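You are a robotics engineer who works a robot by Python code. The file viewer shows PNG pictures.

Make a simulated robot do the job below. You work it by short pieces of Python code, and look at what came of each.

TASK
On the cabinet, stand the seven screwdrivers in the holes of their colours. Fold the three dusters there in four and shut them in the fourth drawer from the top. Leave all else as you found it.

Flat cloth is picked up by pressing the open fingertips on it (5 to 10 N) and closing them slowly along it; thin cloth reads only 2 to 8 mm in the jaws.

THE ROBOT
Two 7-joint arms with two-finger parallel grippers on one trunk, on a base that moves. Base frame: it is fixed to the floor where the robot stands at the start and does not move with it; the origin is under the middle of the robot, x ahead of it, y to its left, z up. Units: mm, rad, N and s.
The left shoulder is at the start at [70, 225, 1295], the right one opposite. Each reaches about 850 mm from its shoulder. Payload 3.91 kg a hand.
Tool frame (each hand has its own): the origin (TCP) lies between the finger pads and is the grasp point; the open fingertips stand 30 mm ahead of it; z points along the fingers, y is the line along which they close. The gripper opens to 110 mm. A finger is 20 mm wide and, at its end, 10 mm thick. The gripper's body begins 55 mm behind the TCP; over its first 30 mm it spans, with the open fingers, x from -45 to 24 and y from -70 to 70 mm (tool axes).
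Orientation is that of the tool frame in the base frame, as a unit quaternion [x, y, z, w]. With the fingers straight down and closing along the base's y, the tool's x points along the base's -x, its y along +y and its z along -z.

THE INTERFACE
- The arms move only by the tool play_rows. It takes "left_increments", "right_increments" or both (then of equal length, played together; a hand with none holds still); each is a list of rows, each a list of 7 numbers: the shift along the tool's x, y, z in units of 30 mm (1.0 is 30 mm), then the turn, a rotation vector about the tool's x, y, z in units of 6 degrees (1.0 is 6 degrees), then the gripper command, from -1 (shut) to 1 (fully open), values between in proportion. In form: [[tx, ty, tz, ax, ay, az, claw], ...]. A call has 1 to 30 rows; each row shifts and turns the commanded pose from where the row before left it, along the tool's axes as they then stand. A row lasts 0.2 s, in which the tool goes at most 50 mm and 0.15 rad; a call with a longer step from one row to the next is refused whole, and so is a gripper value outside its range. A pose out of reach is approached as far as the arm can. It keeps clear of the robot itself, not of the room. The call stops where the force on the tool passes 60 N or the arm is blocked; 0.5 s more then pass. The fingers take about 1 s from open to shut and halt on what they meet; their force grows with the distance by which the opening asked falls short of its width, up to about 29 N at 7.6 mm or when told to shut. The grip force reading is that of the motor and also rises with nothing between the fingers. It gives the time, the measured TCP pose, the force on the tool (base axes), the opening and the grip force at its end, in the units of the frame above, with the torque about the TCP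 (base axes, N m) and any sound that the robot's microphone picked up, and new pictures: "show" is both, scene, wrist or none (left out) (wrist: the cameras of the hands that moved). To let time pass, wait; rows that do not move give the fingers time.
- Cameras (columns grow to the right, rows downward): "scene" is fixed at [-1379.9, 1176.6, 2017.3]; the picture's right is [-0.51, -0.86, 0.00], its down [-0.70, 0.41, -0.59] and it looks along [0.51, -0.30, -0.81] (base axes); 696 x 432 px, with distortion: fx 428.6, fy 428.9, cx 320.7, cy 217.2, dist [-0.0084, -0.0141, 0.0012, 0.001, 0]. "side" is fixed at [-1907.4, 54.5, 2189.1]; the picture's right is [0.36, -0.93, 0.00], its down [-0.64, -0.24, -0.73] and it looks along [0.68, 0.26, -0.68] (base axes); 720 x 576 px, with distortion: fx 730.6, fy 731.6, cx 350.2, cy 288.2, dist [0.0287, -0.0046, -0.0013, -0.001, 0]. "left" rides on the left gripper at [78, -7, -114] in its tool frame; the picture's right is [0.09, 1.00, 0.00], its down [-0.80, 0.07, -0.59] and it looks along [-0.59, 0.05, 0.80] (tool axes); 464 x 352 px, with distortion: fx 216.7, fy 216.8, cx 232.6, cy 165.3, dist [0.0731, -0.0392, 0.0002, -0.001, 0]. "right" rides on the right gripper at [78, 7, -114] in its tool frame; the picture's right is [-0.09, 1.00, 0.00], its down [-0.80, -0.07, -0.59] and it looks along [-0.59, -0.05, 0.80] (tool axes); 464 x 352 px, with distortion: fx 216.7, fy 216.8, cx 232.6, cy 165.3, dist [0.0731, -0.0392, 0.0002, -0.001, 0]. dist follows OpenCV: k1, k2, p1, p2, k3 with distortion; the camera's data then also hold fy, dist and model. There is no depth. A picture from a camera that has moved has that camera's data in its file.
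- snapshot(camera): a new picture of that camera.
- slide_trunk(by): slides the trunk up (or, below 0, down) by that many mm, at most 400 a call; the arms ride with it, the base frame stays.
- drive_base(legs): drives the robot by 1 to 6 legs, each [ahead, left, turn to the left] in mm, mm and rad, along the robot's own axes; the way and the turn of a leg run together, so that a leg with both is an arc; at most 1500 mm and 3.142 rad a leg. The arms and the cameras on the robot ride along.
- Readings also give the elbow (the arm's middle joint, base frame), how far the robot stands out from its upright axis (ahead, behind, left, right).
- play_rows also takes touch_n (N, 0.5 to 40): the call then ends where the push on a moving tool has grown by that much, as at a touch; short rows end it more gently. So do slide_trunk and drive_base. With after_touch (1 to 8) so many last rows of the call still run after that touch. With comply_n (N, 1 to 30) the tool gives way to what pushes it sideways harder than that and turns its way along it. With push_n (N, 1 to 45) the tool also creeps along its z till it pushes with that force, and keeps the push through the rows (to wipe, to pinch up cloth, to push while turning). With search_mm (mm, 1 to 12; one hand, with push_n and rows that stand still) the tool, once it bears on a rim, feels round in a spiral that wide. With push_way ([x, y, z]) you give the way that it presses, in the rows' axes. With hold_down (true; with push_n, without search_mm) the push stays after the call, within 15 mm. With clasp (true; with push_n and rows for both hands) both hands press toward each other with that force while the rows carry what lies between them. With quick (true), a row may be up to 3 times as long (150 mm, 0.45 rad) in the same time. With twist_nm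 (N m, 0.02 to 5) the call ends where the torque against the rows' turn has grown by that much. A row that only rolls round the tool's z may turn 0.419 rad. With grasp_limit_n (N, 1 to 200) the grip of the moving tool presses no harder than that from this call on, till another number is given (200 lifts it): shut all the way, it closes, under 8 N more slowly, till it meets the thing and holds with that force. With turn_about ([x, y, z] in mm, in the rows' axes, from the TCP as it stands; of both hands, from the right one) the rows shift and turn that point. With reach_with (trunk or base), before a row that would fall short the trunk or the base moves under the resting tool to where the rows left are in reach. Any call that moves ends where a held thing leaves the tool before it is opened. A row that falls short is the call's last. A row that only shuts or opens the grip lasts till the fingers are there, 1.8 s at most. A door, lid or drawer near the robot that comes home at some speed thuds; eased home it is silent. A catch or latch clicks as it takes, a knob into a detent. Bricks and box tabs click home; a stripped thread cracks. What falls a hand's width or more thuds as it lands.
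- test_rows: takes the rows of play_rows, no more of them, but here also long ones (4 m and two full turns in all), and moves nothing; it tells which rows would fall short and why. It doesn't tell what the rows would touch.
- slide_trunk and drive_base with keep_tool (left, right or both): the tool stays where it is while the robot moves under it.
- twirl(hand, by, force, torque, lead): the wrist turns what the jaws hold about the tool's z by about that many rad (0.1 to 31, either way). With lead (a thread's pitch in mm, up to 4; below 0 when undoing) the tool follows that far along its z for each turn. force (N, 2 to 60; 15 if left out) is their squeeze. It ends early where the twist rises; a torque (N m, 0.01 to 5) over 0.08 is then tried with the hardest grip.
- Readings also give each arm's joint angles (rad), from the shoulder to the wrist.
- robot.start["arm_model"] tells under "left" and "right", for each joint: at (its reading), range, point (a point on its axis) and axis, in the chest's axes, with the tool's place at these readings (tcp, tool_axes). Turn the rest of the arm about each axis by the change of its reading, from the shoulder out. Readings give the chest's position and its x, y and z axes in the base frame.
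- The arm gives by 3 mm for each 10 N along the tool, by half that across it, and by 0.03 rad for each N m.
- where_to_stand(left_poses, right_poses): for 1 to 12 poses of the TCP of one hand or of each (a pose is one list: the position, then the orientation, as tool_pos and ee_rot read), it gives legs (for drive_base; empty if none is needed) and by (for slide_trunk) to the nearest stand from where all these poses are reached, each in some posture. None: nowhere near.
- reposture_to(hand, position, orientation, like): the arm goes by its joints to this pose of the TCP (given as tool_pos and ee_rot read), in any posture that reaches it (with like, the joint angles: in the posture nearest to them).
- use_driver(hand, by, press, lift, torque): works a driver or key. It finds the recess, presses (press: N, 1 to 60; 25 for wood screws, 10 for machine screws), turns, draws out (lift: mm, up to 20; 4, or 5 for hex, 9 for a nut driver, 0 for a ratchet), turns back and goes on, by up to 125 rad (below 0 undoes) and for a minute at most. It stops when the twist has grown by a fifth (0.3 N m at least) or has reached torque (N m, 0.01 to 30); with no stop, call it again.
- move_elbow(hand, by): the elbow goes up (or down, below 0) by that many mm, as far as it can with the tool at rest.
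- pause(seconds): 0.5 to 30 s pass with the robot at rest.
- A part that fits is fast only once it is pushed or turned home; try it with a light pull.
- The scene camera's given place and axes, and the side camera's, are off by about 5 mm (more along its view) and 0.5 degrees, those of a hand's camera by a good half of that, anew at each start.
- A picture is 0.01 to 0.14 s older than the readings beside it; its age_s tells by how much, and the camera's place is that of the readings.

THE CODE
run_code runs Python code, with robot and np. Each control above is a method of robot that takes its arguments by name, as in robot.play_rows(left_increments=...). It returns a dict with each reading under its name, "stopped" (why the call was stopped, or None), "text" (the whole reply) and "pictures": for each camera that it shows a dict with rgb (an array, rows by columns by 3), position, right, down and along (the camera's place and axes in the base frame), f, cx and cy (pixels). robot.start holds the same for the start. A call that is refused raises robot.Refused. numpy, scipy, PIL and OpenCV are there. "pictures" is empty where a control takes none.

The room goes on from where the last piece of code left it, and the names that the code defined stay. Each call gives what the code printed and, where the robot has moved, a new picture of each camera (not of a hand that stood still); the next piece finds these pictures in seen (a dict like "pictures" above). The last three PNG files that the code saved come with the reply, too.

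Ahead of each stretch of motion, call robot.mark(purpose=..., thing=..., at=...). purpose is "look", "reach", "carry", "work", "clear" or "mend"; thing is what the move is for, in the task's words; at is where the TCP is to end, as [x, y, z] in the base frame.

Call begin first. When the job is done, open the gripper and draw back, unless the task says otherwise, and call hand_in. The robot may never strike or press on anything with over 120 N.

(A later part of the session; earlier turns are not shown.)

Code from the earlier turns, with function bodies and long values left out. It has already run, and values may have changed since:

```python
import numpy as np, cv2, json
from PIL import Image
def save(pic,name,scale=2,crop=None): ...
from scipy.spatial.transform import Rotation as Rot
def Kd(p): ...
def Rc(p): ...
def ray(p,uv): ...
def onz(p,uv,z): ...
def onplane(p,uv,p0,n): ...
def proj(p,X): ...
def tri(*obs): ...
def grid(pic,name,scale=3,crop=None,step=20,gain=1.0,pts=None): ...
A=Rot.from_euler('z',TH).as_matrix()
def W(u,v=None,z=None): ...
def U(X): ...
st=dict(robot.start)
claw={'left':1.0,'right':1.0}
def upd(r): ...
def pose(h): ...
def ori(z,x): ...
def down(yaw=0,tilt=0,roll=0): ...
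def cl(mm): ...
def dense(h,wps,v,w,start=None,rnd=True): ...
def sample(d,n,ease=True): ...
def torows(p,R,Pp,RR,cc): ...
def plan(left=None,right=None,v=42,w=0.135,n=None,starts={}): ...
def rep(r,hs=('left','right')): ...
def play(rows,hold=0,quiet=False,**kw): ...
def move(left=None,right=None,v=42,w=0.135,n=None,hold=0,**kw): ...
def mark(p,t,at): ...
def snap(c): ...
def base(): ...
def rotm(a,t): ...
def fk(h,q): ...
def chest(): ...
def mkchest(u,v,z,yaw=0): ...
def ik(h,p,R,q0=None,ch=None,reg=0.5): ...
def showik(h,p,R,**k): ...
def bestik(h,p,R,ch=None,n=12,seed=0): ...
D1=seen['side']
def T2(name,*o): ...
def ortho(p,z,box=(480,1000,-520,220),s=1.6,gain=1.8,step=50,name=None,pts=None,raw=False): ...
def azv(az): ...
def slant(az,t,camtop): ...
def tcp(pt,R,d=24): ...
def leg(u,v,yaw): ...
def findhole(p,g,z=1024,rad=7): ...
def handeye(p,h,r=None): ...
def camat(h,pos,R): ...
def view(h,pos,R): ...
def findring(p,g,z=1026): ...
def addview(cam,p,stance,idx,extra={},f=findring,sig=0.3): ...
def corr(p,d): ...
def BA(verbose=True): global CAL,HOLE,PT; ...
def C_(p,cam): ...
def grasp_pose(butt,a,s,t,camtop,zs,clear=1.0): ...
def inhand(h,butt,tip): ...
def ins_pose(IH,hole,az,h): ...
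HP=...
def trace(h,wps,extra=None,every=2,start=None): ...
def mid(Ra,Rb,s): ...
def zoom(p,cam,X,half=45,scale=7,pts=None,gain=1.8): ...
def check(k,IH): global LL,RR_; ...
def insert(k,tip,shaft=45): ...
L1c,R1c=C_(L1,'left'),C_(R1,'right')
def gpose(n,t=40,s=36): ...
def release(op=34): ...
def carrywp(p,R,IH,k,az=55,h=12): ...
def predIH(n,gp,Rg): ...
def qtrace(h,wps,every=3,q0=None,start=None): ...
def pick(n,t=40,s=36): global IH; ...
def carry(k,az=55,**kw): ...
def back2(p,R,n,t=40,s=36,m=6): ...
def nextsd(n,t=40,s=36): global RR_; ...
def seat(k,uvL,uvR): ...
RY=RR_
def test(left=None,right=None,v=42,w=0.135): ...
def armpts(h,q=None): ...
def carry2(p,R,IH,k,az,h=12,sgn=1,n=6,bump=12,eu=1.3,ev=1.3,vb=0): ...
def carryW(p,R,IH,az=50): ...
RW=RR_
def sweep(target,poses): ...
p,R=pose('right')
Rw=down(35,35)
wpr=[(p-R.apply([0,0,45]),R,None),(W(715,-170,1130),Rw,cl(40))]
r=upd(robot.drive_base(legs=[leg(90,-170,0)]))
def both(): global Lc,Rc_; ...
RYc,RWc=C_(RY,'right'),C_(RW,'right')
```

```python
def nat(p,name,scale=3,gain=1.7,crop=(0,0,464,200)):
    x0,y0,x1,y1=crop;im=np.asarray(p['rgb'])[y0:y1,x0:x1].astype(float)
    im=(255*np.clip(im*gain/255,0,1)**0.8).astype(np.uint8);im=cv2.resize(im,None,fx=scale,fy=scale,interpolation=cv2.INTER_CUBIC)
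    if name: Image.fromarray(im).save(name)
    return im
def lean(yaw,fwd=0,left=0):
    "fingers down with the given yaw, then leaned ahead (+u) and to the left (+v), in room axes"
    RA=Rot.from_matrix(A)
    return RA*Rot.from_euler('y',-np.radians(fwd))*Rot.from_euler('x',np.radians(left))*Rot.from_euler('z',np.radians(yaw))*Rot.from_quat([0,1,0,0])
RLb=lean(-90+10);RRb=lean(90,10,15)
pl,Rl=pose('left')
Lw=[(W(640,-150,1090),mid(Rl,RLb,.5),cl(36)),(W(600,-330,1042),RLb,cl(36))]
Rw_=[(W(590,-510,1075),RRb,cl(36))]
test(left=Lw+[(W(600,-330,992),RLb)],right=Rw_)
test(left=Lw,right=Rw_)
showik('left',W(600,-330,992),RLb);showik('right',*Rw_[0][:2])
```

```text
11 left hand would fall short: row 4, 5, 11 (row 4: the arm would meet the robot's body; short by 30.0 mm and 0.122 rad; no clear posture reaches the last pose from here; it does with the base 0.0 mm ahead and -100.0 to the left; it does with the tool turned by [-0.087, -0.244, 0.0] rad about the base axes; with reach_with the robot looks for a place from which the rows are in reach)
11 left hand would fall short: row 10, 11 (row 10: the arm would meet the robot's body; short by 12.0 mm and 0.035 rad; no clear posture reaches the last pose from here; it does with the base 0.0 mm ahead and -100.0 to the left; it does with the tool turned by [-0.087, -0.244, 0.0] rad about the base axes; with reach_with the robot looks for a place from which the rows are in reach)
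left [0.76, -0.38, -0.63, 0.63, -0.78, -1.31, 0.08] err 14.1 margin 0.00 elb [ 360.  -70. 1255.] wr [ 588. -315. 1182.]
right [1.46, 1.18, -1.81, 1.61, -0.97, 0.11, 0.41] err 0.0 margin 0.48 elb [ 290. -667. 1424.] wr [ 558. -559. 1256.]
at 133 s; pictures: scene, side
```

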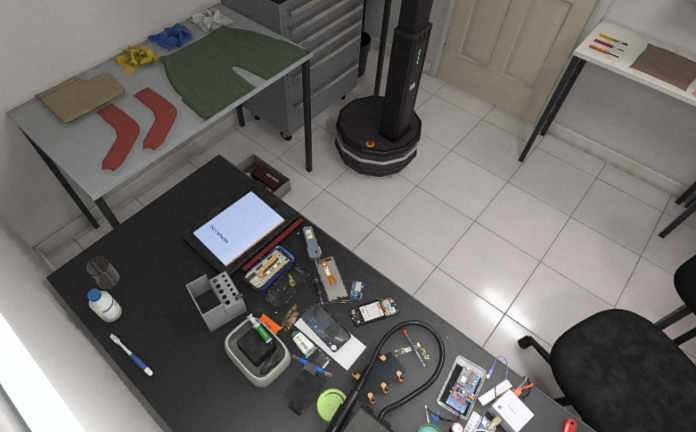

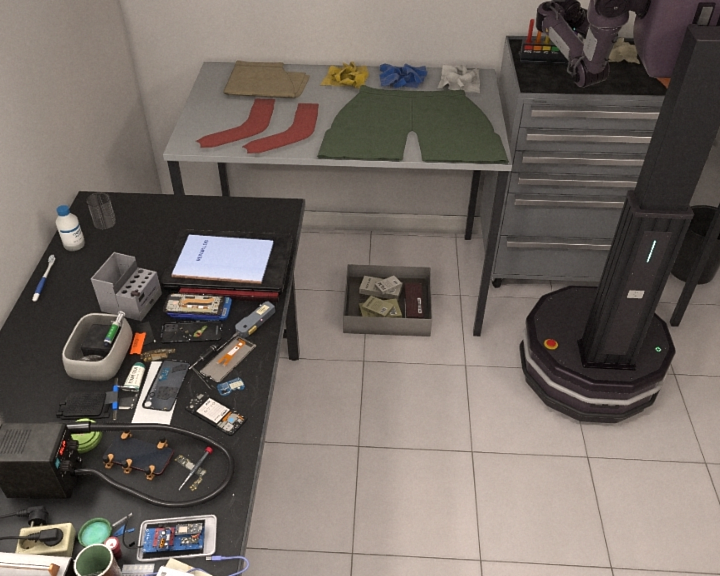

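```python
for b in [(80,-285,1445,0)]:
    ch=mkchest(*b)
    for h,pt,R in [('left',(600,-330,992),lean(-80,0,-10)),('left',(600,-330,992),lean(-80)),('left',(470,-160,1110),lean(-90,20)),('left',(470,-160,1110),lean(-90,10,-10)),('left',(680,-160,1190),lean(-90,30)),('left',(700,-160,1120),lean(-90,20)),('left',(545,-160,995),lean(-90,0)),
      ('right',(620,-430,992),lean(90)),('right',(470,-410,1110),lean(90,20)),('right',(680,-410,1190),lean(90,30)),('right',(545,-410,995),lean(90))]:
        print(pt,end=' ');bestik(h,W(pt),R,ch=ch,n=4)
```

```text
(600, -330, 992) left [1.16, 0.03, -1.54, 0.89, -1.18, -0.2, 0.95] err 0.1 margin 0.26 elb [ 423.  -71. 1325.] wr [ 600. -297. 1179.]
(600, -330, 992) left [0.66, -0.21, -0.42, 0.83, -1.05, -1.46, 0.12] err 0.0 margin 0.17 elb [ 340. -132. 1226.] wr [ 600. -330. 1182.]
(470, -160, 1110) left [1.73, 0.64, -2.07, 2.22, -1.15, -0.48, 1.52] err 0.0 margin 0.27 elb [ 398.  104. 1476.] wr [ 405. -160. 1289.]
(470, -160, 1110) left [1.58, 0.86, -1.89, 2.16, -1.08, -0.27, 1.22] err 0.0 margin 0.33 elb [ 358.  154. 1442.] wr [ 438. -127. 1294.]
(680, -160, 1190) left [1.65, 0.58, -1.75, 1.62, -1.16, -0.39, 1.0] err 0.0 margin 0.29 elb [ 409.   88. 1463.] wr [ 585. -160. 1355.]
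(700, -160, 1120) left [1.42, 0.46, -1.58, 1.29, -1.21, -0.35, 0.76] err 0.2 margin 0.24 elb [ 423.   55. 1405.] wr [ 635. -160. 1298.]
(545, -160, 995) left [1.39, 0.47, -1.95, 1.5, -1.1, -0.12, 1.03] err 0.0 margin 0.34 elb [ 418.   60. 1390.] wr [ 545. -160. 1185.]
(620, -430, 992) right [1.29, 0.39, -1.77, 1.11, -1.19, -0.1, 0.73] err 0.2 margin 0.26 elb [ 421. -605. 1364.] wr [ 620. -430. 1182.]
(470, -410, 1110) right [1.73, 0.63, -2.07, 2.22, -1.15, -0.48, 1.52] err 0.0 margin 0.27 elb [ 398. -674. 1476.] wr [ 405. -410. 1289.]
(680, -410, 1190) right [1.76, 0.55, -1.9, 1.64, -1.08, -0.32, 1.06] err 0.0 margin 0.36 elb [ 410. -652. 1489.] wr [ 585. -410. 1355.]
(545, -410, 995) right [1.35, 0.49, -1.89, 1.49, -1.14, -0.16, 1.0] err 0.0 margin 0.31 elb [ 414. -634. 1381.] wr [ 545. -410. 1185.]
at 133 s; pictures: none, as the robot has not moved
```

```python
mark('reach','orange duster',W(672,-150,1105))
r=upd(robot.drive_base(legs=[leg(80,-285,0)]));print(base())
RLb=lean(-82,0,-8);RRb=lean(90,10,15)
pl,Rl=pose('left');print(U(pl),U(pose('right')[0]))
Lw=[(W(630,-240,1075),mid(Rl,RLb,.6),cl(36)),(W(601,-326,1042),RLb,cl(36))]
Rw_=[(W(590,-510,1075),RRb,cl(36))]
test(left=Lw+[(W(601,-328,992),RLb)],right=Rw_)
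test(left=Lw,right=Rw_)
```

```text
(array([  74.1, -288.7]), np.float64(-0.09774504364071734))
[ 673.1 -154.1 1105.3] [ 544.3 -548.1 1129. ]
11 every row is in reach
11 every row is in reach
at 135 s; pictures: scene, right, left, side
```

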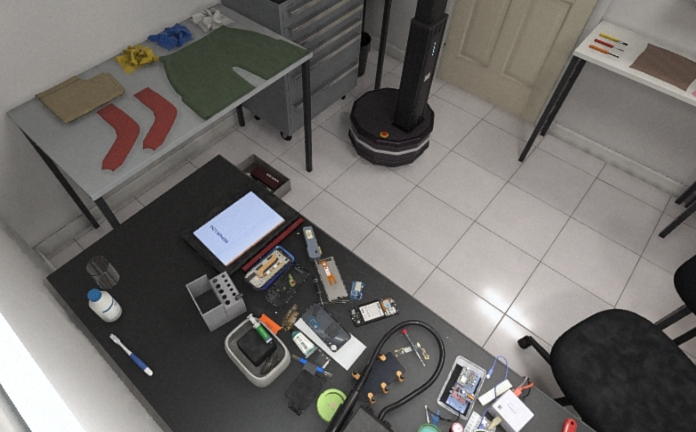

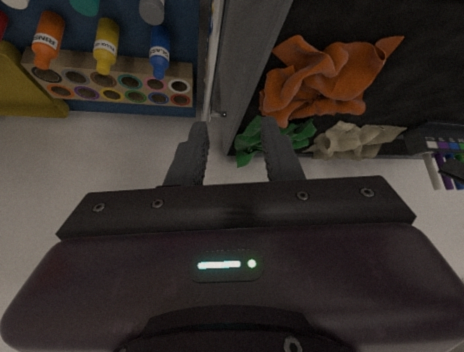

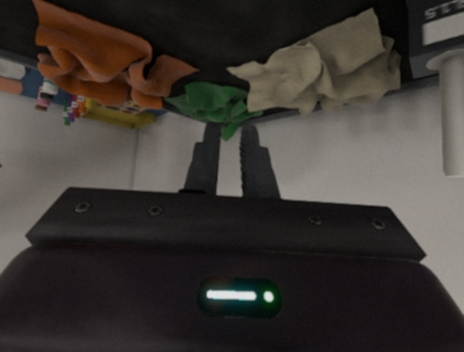

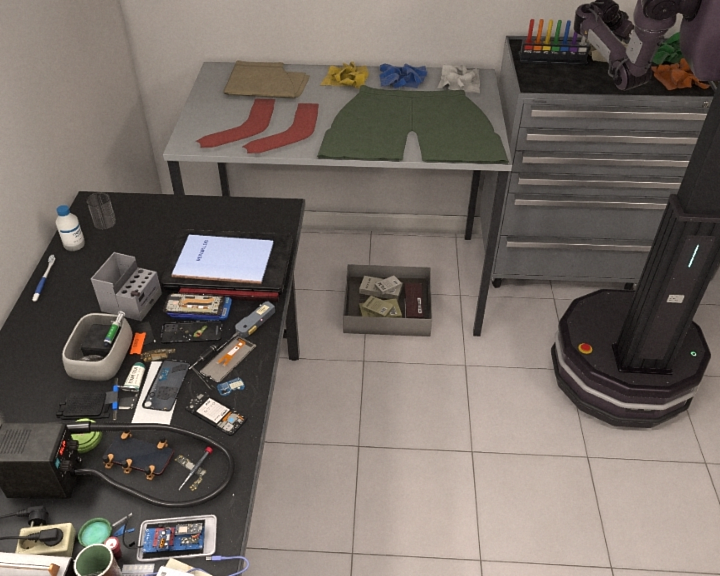

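```python
both();Lb,Rb=Lc,Rc_
mark('reach','orange duster',W(601,-328,992))
r=move(left=Lw,right=Rw_);print(base(),U(st['chest position']))
both()
Image.fromarray(np.hstack([ortho(Lc,963,(540,720,-490,-280),3,step=20),ortho(Rc_,963,(540,720,-490,-280),3,step=20)])).save('a.png')
Image.fromarray(np.vstack([nat(Lc,None,2.5),nat(Rc_,None,2.5)])).save('b.png')
```

```text
t=138.4 stop=None
 left: U=[ 602.  -324.8 1042.1] z=[-0.0, -0.15, -0.99] x=[-0.14, 0.98, -0.14] F=[ 0.7 -0.6 -1.9] open=36.9 grip=0.1 q=[1.03, 0.04, -1.09, 0.96, -1.47, -0.58, 0.86] elb=[ 409.  -67. 1298.]
 right: U=[ 590.5 -510.2 1075. ] z=[0.17, 0.26, -0.95] x=[0.04, -0.97, -0.26] F=[-0.4  0.8  0.6] open=35.7 grip=0.1 q=[1.56, 0.96, -1.94, 1.71, -0.89, 0.02, 0.72] elb=[ 334. -746. 1434.] 
  left joints allow a turn about the tool's z of: [4.712, -2.094] | right joints allow a turn about the tool's z of: [2.443, -3.84]
(array([  74.2, -288.5]), np.float64(-0.09774504364071734)) [  83.3 -289.4 1443.6]
at 138 s; pictures: scene, right, left, side, a.png, b.png
```

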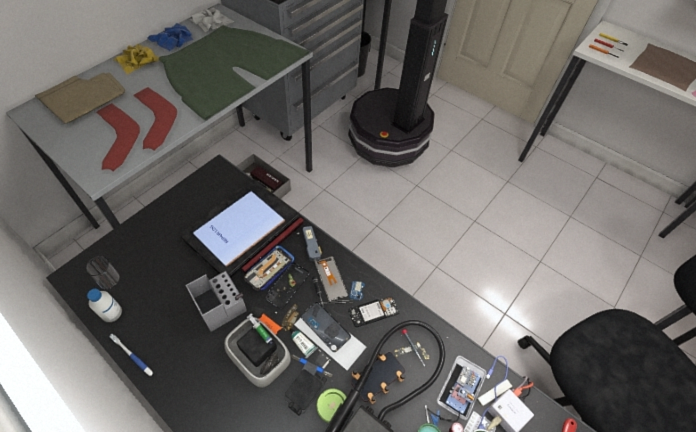

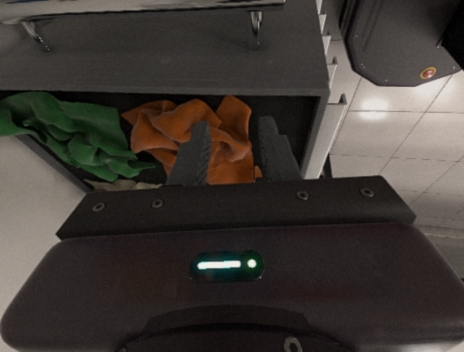

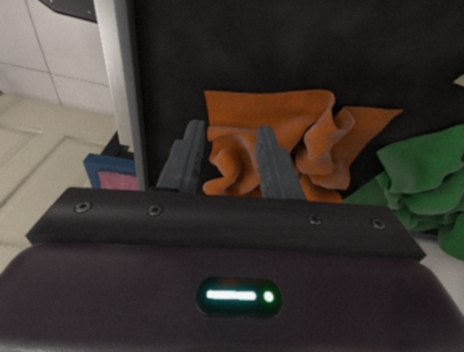

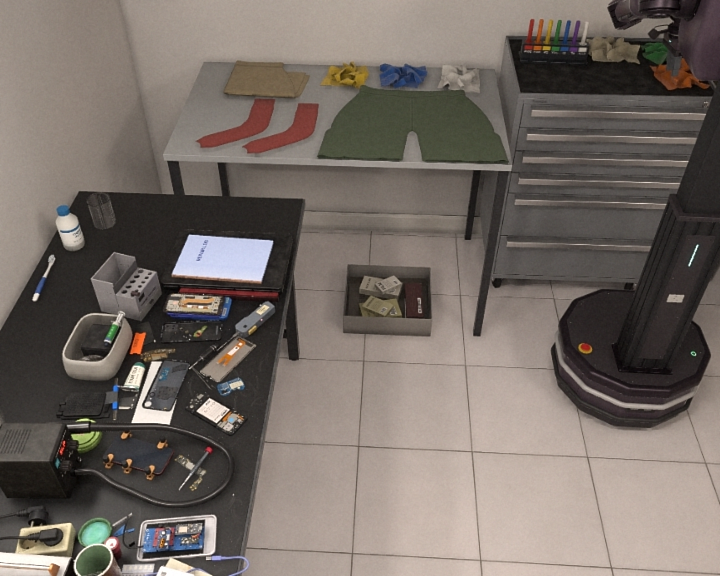

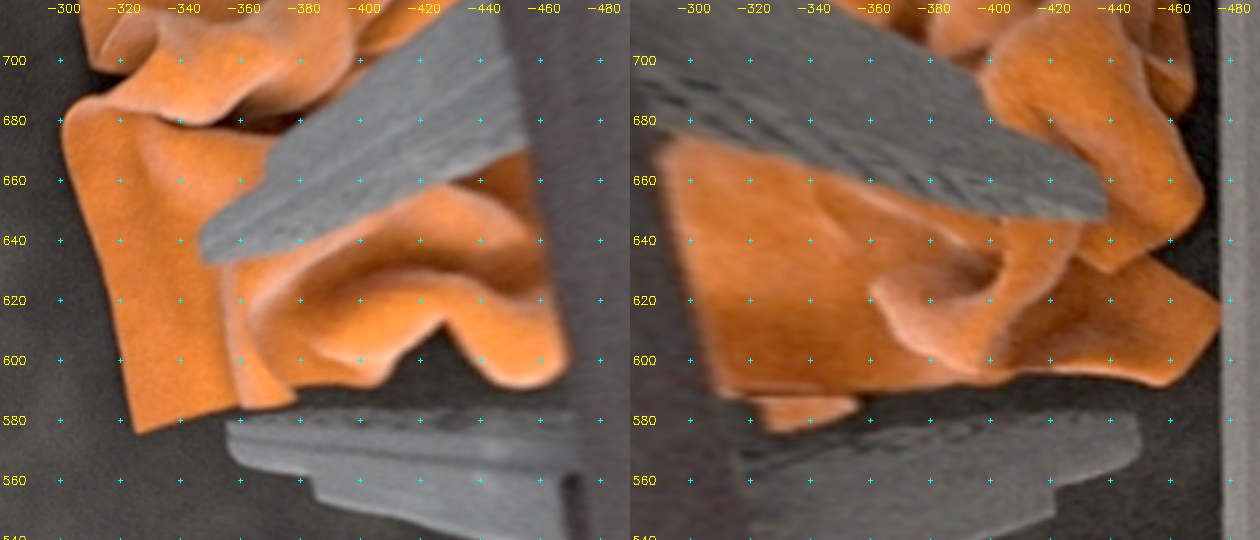

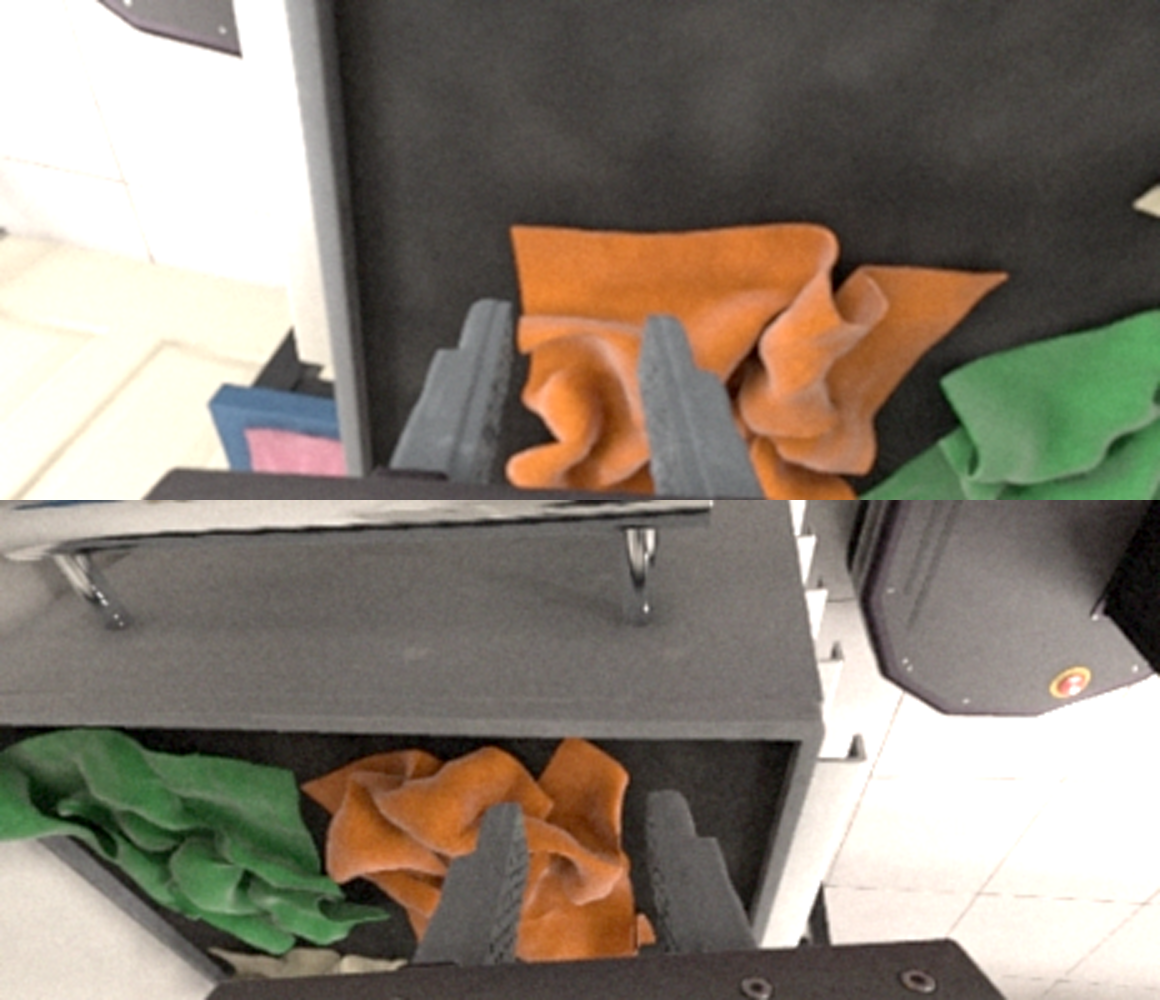

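```python
def tipto(pt,R): return W(pt)-R.apply([0,0,30])
def tip(h):
    p,R=pose(h);return U(p+R.apply([0,0,30]))
RLb=lean(-82,0,-4)
mark('reach','orange duster',tipto((604,-335,962),RLb))
r=move(left=[(tipto((604,-333,990),RLb),RLb,cl(36)),(tipto((604,-335,970),RLb),RLb,cl(36))],v=18,quiet=True)
r=move(left=[(tipto((604,-335,957),RLb),RLb,cl(36))],v=3,touch_n=5);print(tip('left'))
both();Image.fromarray(np.vstack([nat(Lc,None,2.5),nat(Rc_,None,2.5)])).save('b.png')
```

```text
t=142.0 stop=stopped in row 5 (left hand): the force on the tool changed by as much as was asked; the commanded pose now lies on the row's line, as far along as the tool got
 left: U=[ 604.  -333.   992.5] z=[0.0, -0.07, -1.0] x=[-0.14, 0.99, -0.07] F=[ 0.9 -0.2  0.2] open=35.7 grip=0.0 q=[1.05, -0.05, -1.24, 0.76, -1.33, -0.55, 0.78] elb=[ 408.  -98. 1301.] 
  left joints allow a turn about the tool's z of: [4.538, -2.967] | stopped in row 5 (left hand): the force on the tool changed by as much as was asked; the commanded pose now lies on the row's line, as far along as the tool got
[ 604.1 -335.1  962.6]
at 142 s; pictures: scene, left, side, b.png
```

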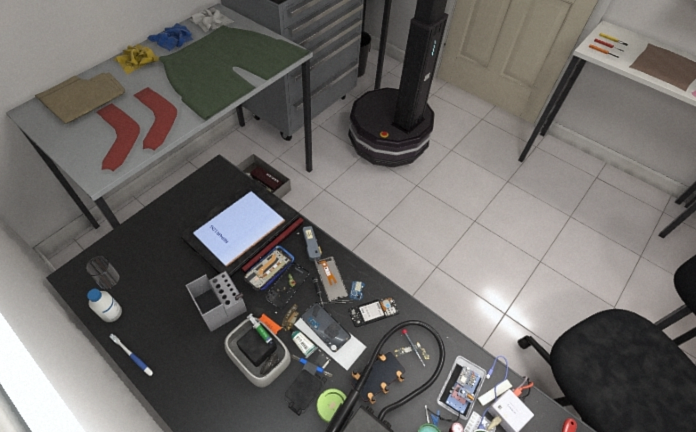

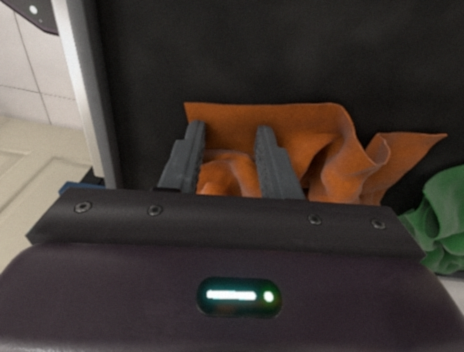

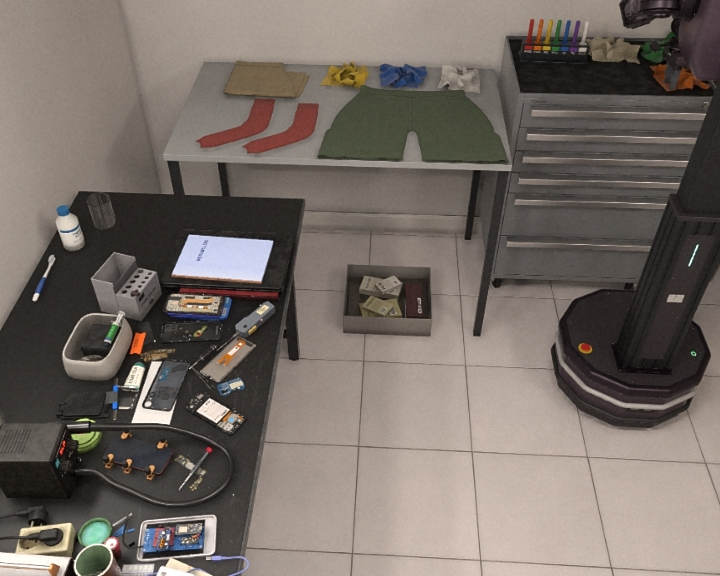

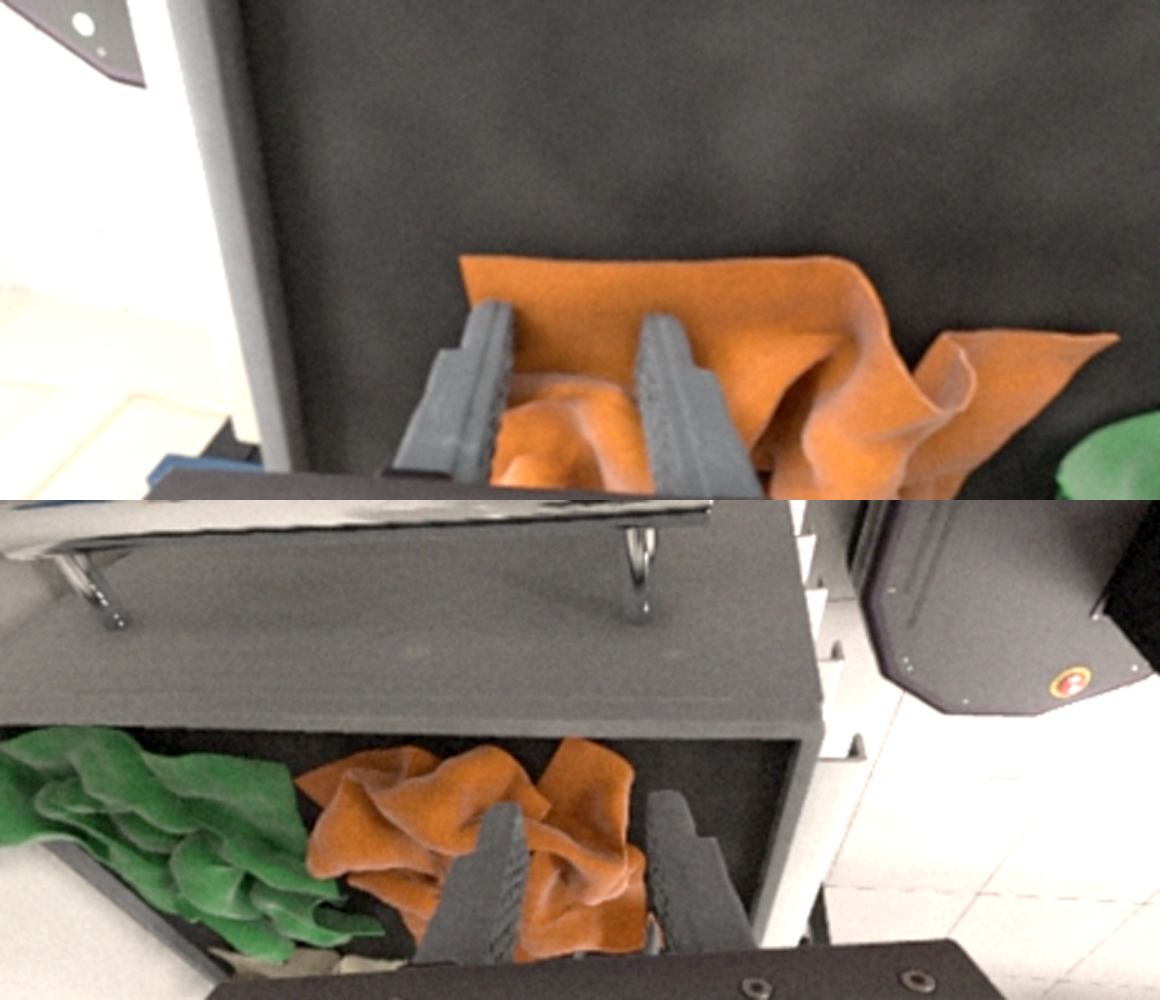

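```python
def pinch(h,n=7,push=7,pre=2):
    c0=claw[h];rows=[[0,0,0,0,0,0,c0]]*pre+[[0,0,0,0,0,0,c0+(-1-c0)*(i+1)/n] for i in range(n)]+[[0,0,0,0,0,0,-1]]*2
    r=play({h+'_increments':rows},push_n=push);print(tip(h));return r
def views2(s=2.5):
    both();Image.fromarray(np.vstack([nat(Lc,None,s),nat(Rc_,None,s)])).save('b.png')
mark('work','orange duster',pose('left')[0])
r=pinch('left');views2()
```

```text
t=145.1 stop=None
 left: U=[ 603.7 -333.7  992.1] z=[0.0, -0.07, -1.0] x=[-0.13, 0.99, -0.07] F=[ 2.2 -0.4  6.4] open=2.3 grip=28.7 q=[1.05, -0.06, -1.24, 0.75, -1.32, -0.55, 0.77] elb=[ 409.  -99. 1301.] 
  left joints allow a turn about the tool's z of: [4.538, -2.967]
[ 603.8 -335.8  962.2]
at 145 s; pictures: scene, left, side, b.png
```

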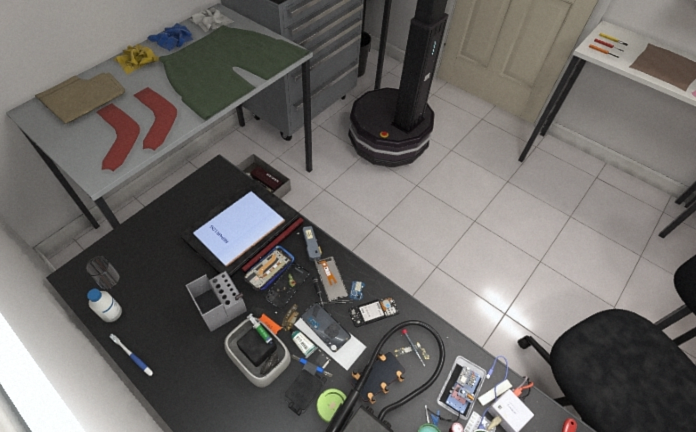

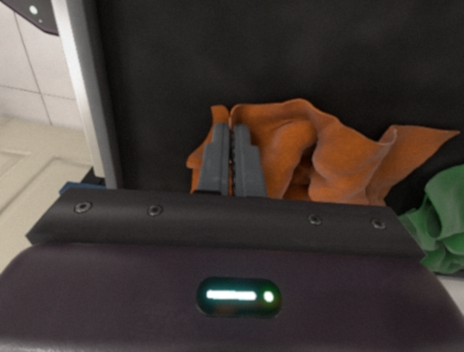

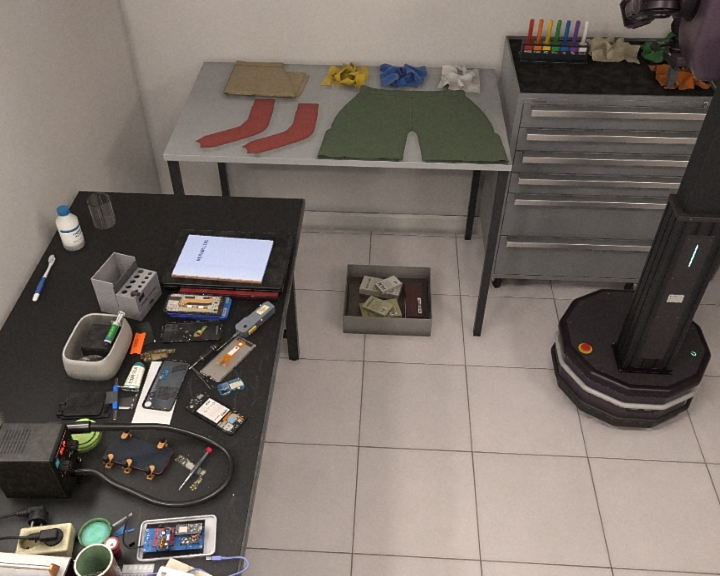

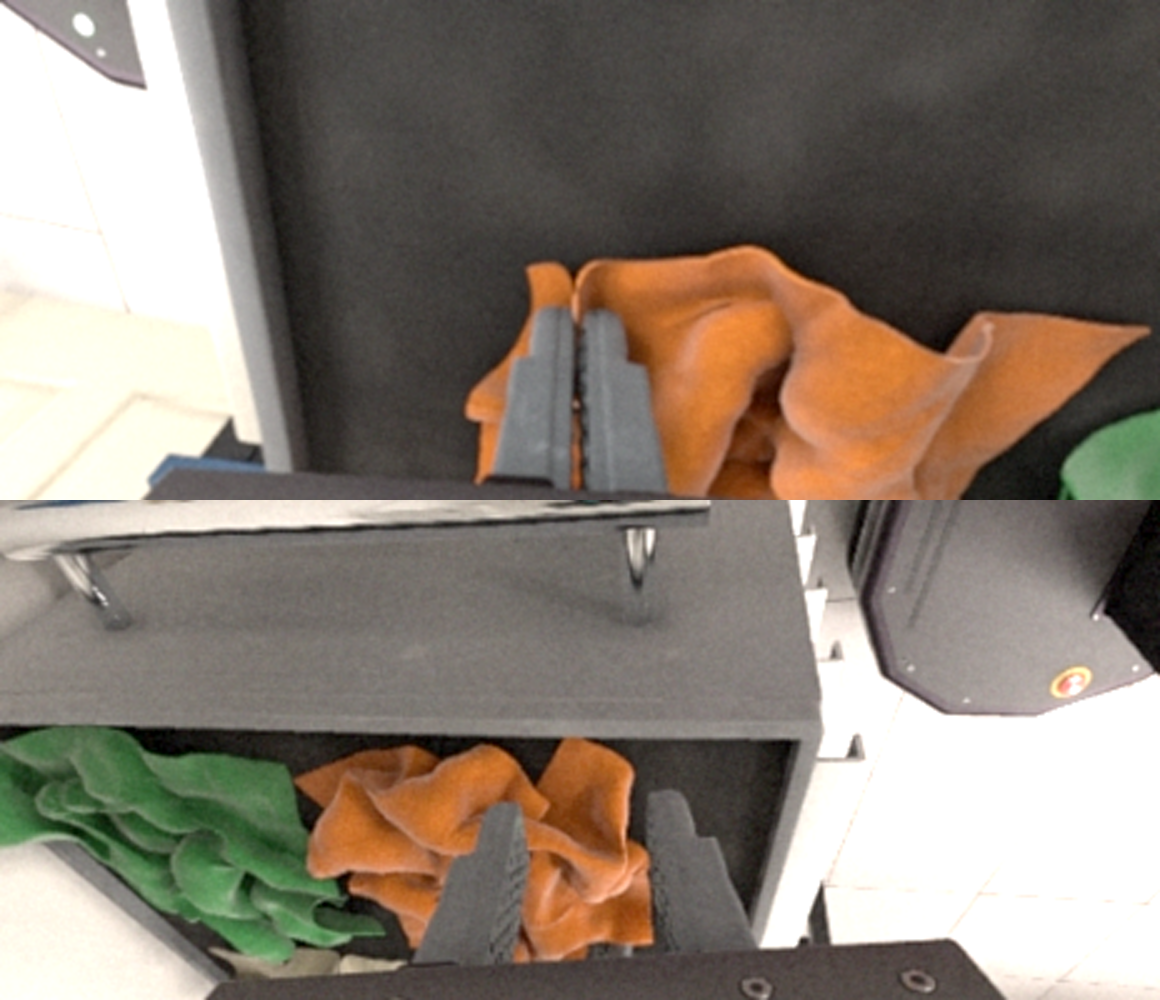

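```python
RLb=lean(-90,0,-4);RRb=lean(90,0,6)
Lw=[(tipto((602,-325,978),RLb),RLb),(tipto((590,-115,978),RLb),RLb)]
Rw_=[(tipto((600,-425,1045),RRb),RRb)]
r=test(left=Lw,right=Rw_);assert 'every' in r['text']
mark('work','orange duster',Lw[-1][0])
r=move(left=Lw,right=Rw_,v=22);views2()
Image.fromarray(np.hstack([ortho(Lc,963,(500,780,-490,-80),1.7,step=50),ortho(Rc_,963,(500,780,-490,-80),1.7,step=50)])).save('a.png')
```

```text
8 every row is in reach
t=148.5 stop=None
 left: U=[ 589.1 -111.8 1004.7] z=[-0.0, -0.08, -1.0] x=[-0.01, 1.0, -0.08] F=[ 0.8 -0.2 -0.6] open=2.3 grip=29.2 q=[1.12, 0.62, -1.44, 1.35, -1.29, -0.26, 0.66] elb=[ 378.   96. 1335.]
 right: U=[ 599.8 -426.5 1075.4] z=[0.0, 0.11, -0.99] x=[0.0, -0.99, -0.11] F=[ 0.3 -0.7  0.3] open=35.7 grip=0.0 q=[1.56, 0.56, -1.9, 1.49, -1.14, 0.07, 0.94] elb=[ 410. -656. 1435.] 
  left joints allow a turn about the tool's z of: [4.189, -2.443] | right joints allow a turn about the tool's z of: [2.269, -4.189]
at 149 s; pictures: scene, right, left, side, b.png, a.png
```

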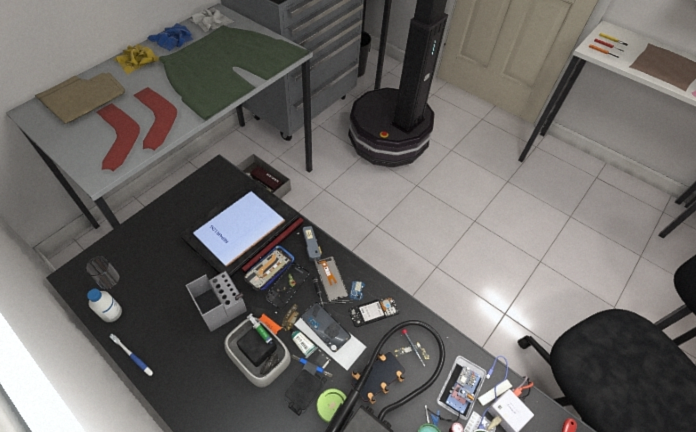

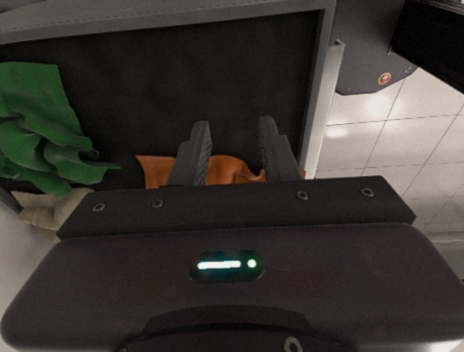

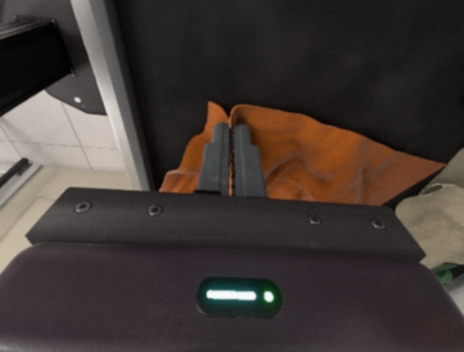

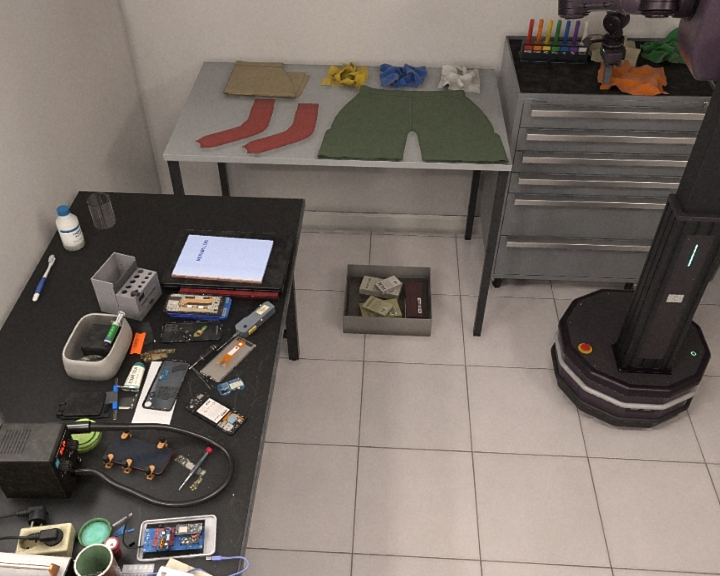

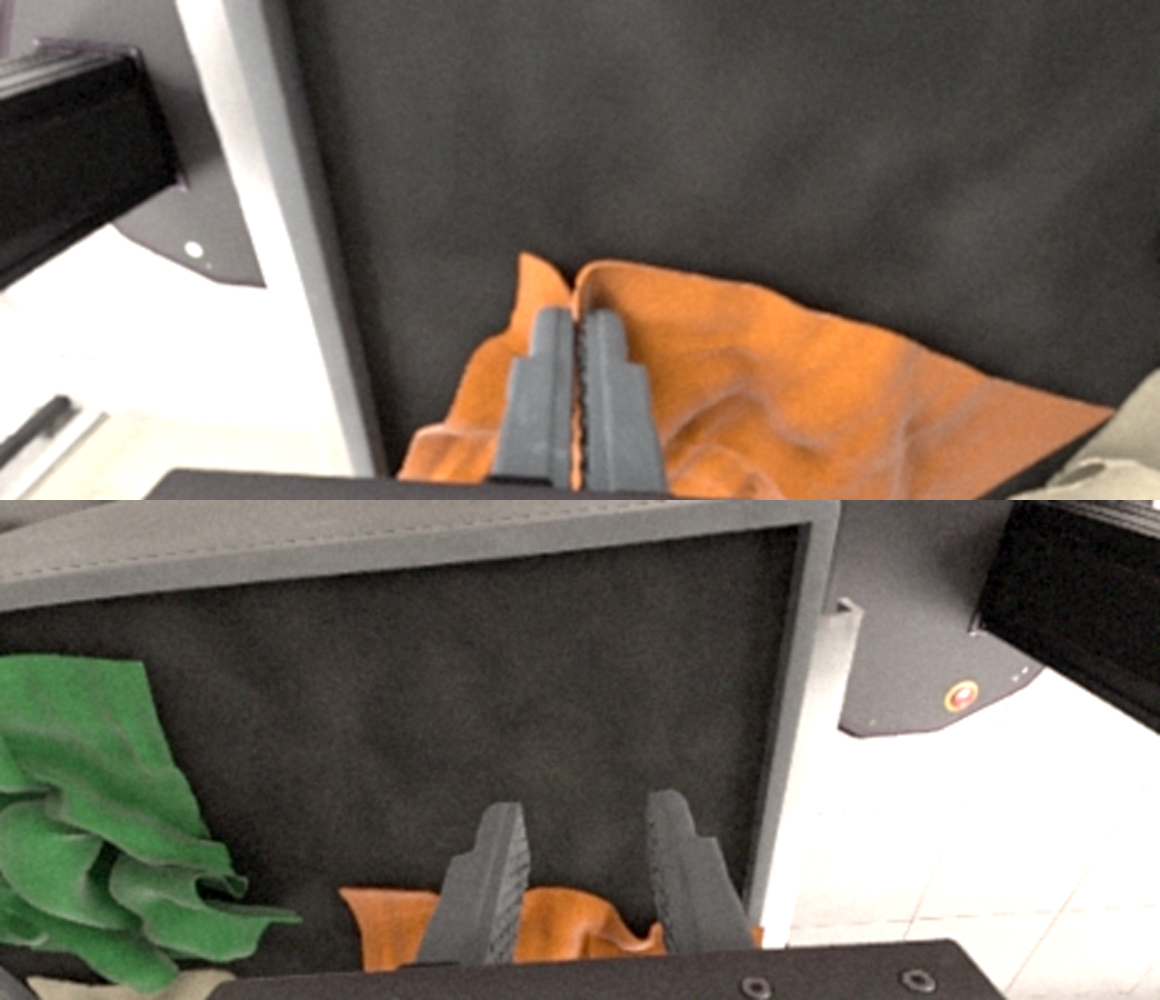

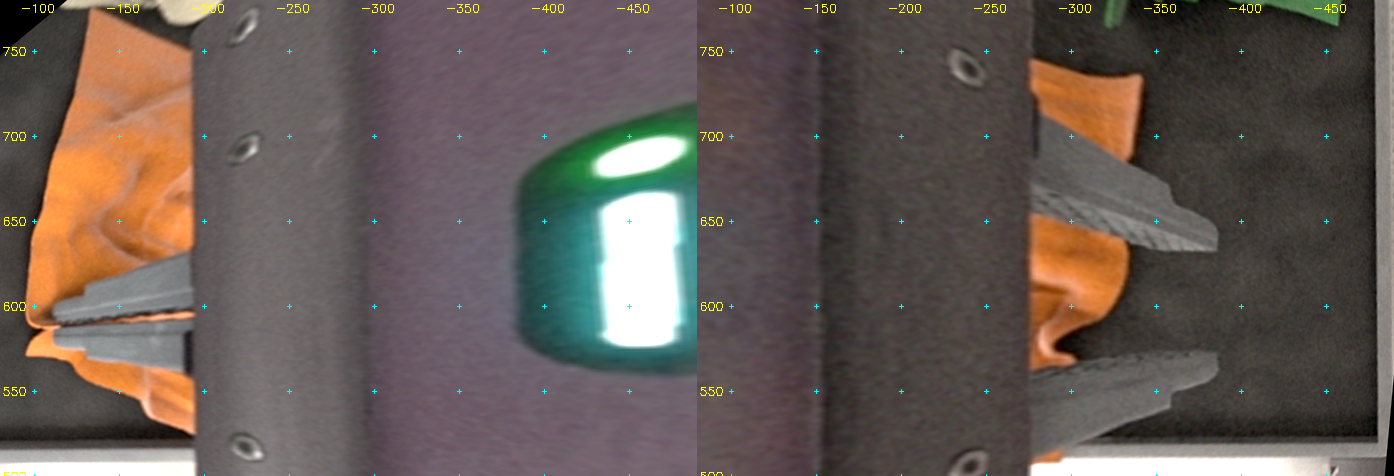

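```python
def sideavg(n=4):
    ps=[snap('side') for i in range(n)];p=dict(ps[0]);p['rgb']=np.mean([q['rgb'] for q in ps],0).astype(np.uint8);return p
Dn=sideavg();grid(Dn,'a.png',9,(580,25,720,115),step=10,gain=1.4)
grid(Rc_,'b.png',6,(120,120,340,195),step=10,gain=1.5)
print(U(onz(Rc_,(304.5,171),972)),U(onz(Rc_,(304.5,171),965)))
```

```text
[ 512.5 -301.9  972. ] [ 509.8 -294.8  965. ]
at 149 s; pictures: a.png, b.png
```

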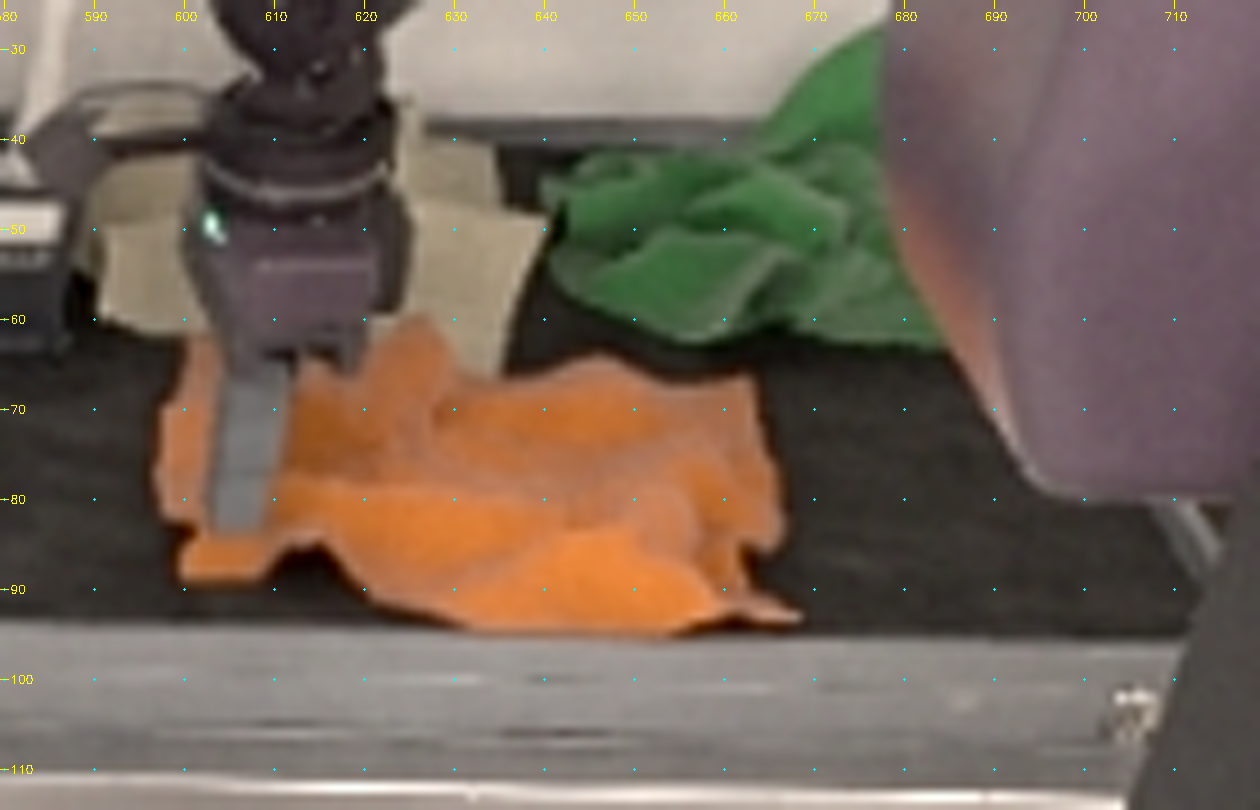

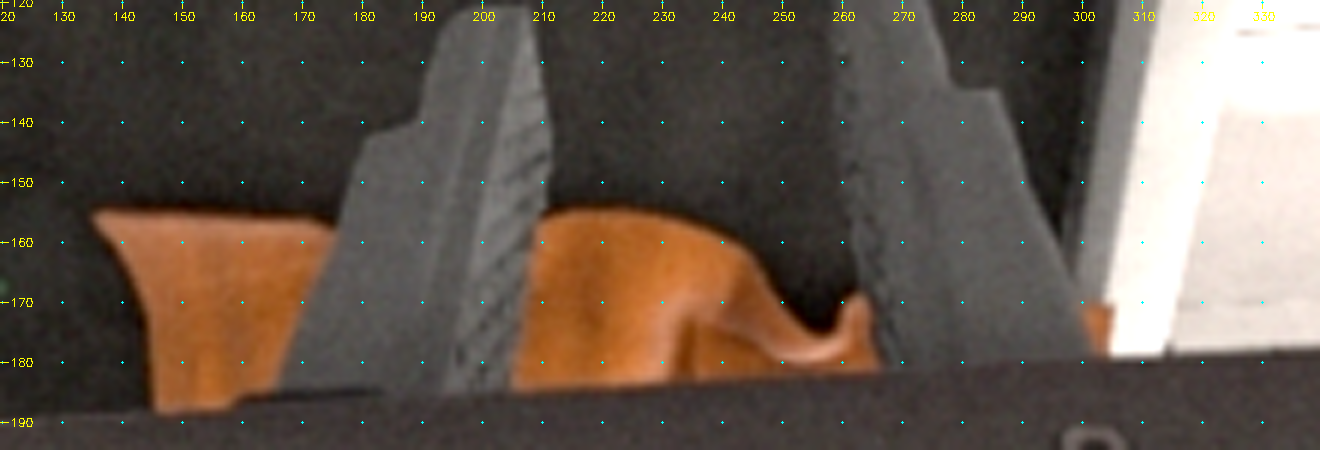

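```python
RRb=lean(90,0,0)
Rw_=[(tipto((552,-312,1020),RRb),RRb)]
mark('reach','orange duster',tipto((545,-295,963),RRb))
r=move(right=Rw_,v=30);views2()
ortho(Rc_,965,(470,700,-380,-170),4,step=20,name='a.png')
```

```text
t=150.2 stop=None
 right: U=[ 552.2 -311.4 1049.2] z=[-0.0, -0.0, -1.0] x=[-0.0, -1.0, 0.0] F=[-0.4 -1.6  0.4] open=35.7 grip=0.1 q=[1.49, 0.22, -1.9, 1.43, -1.22, -0.03, 1.22] elb=[ 442. -559. 1416.] 
  right joints allow a turn about the tool's z of: [1.92, -4.538]
at 150 s; pictures: scene, right, side, b.png, a.png
```

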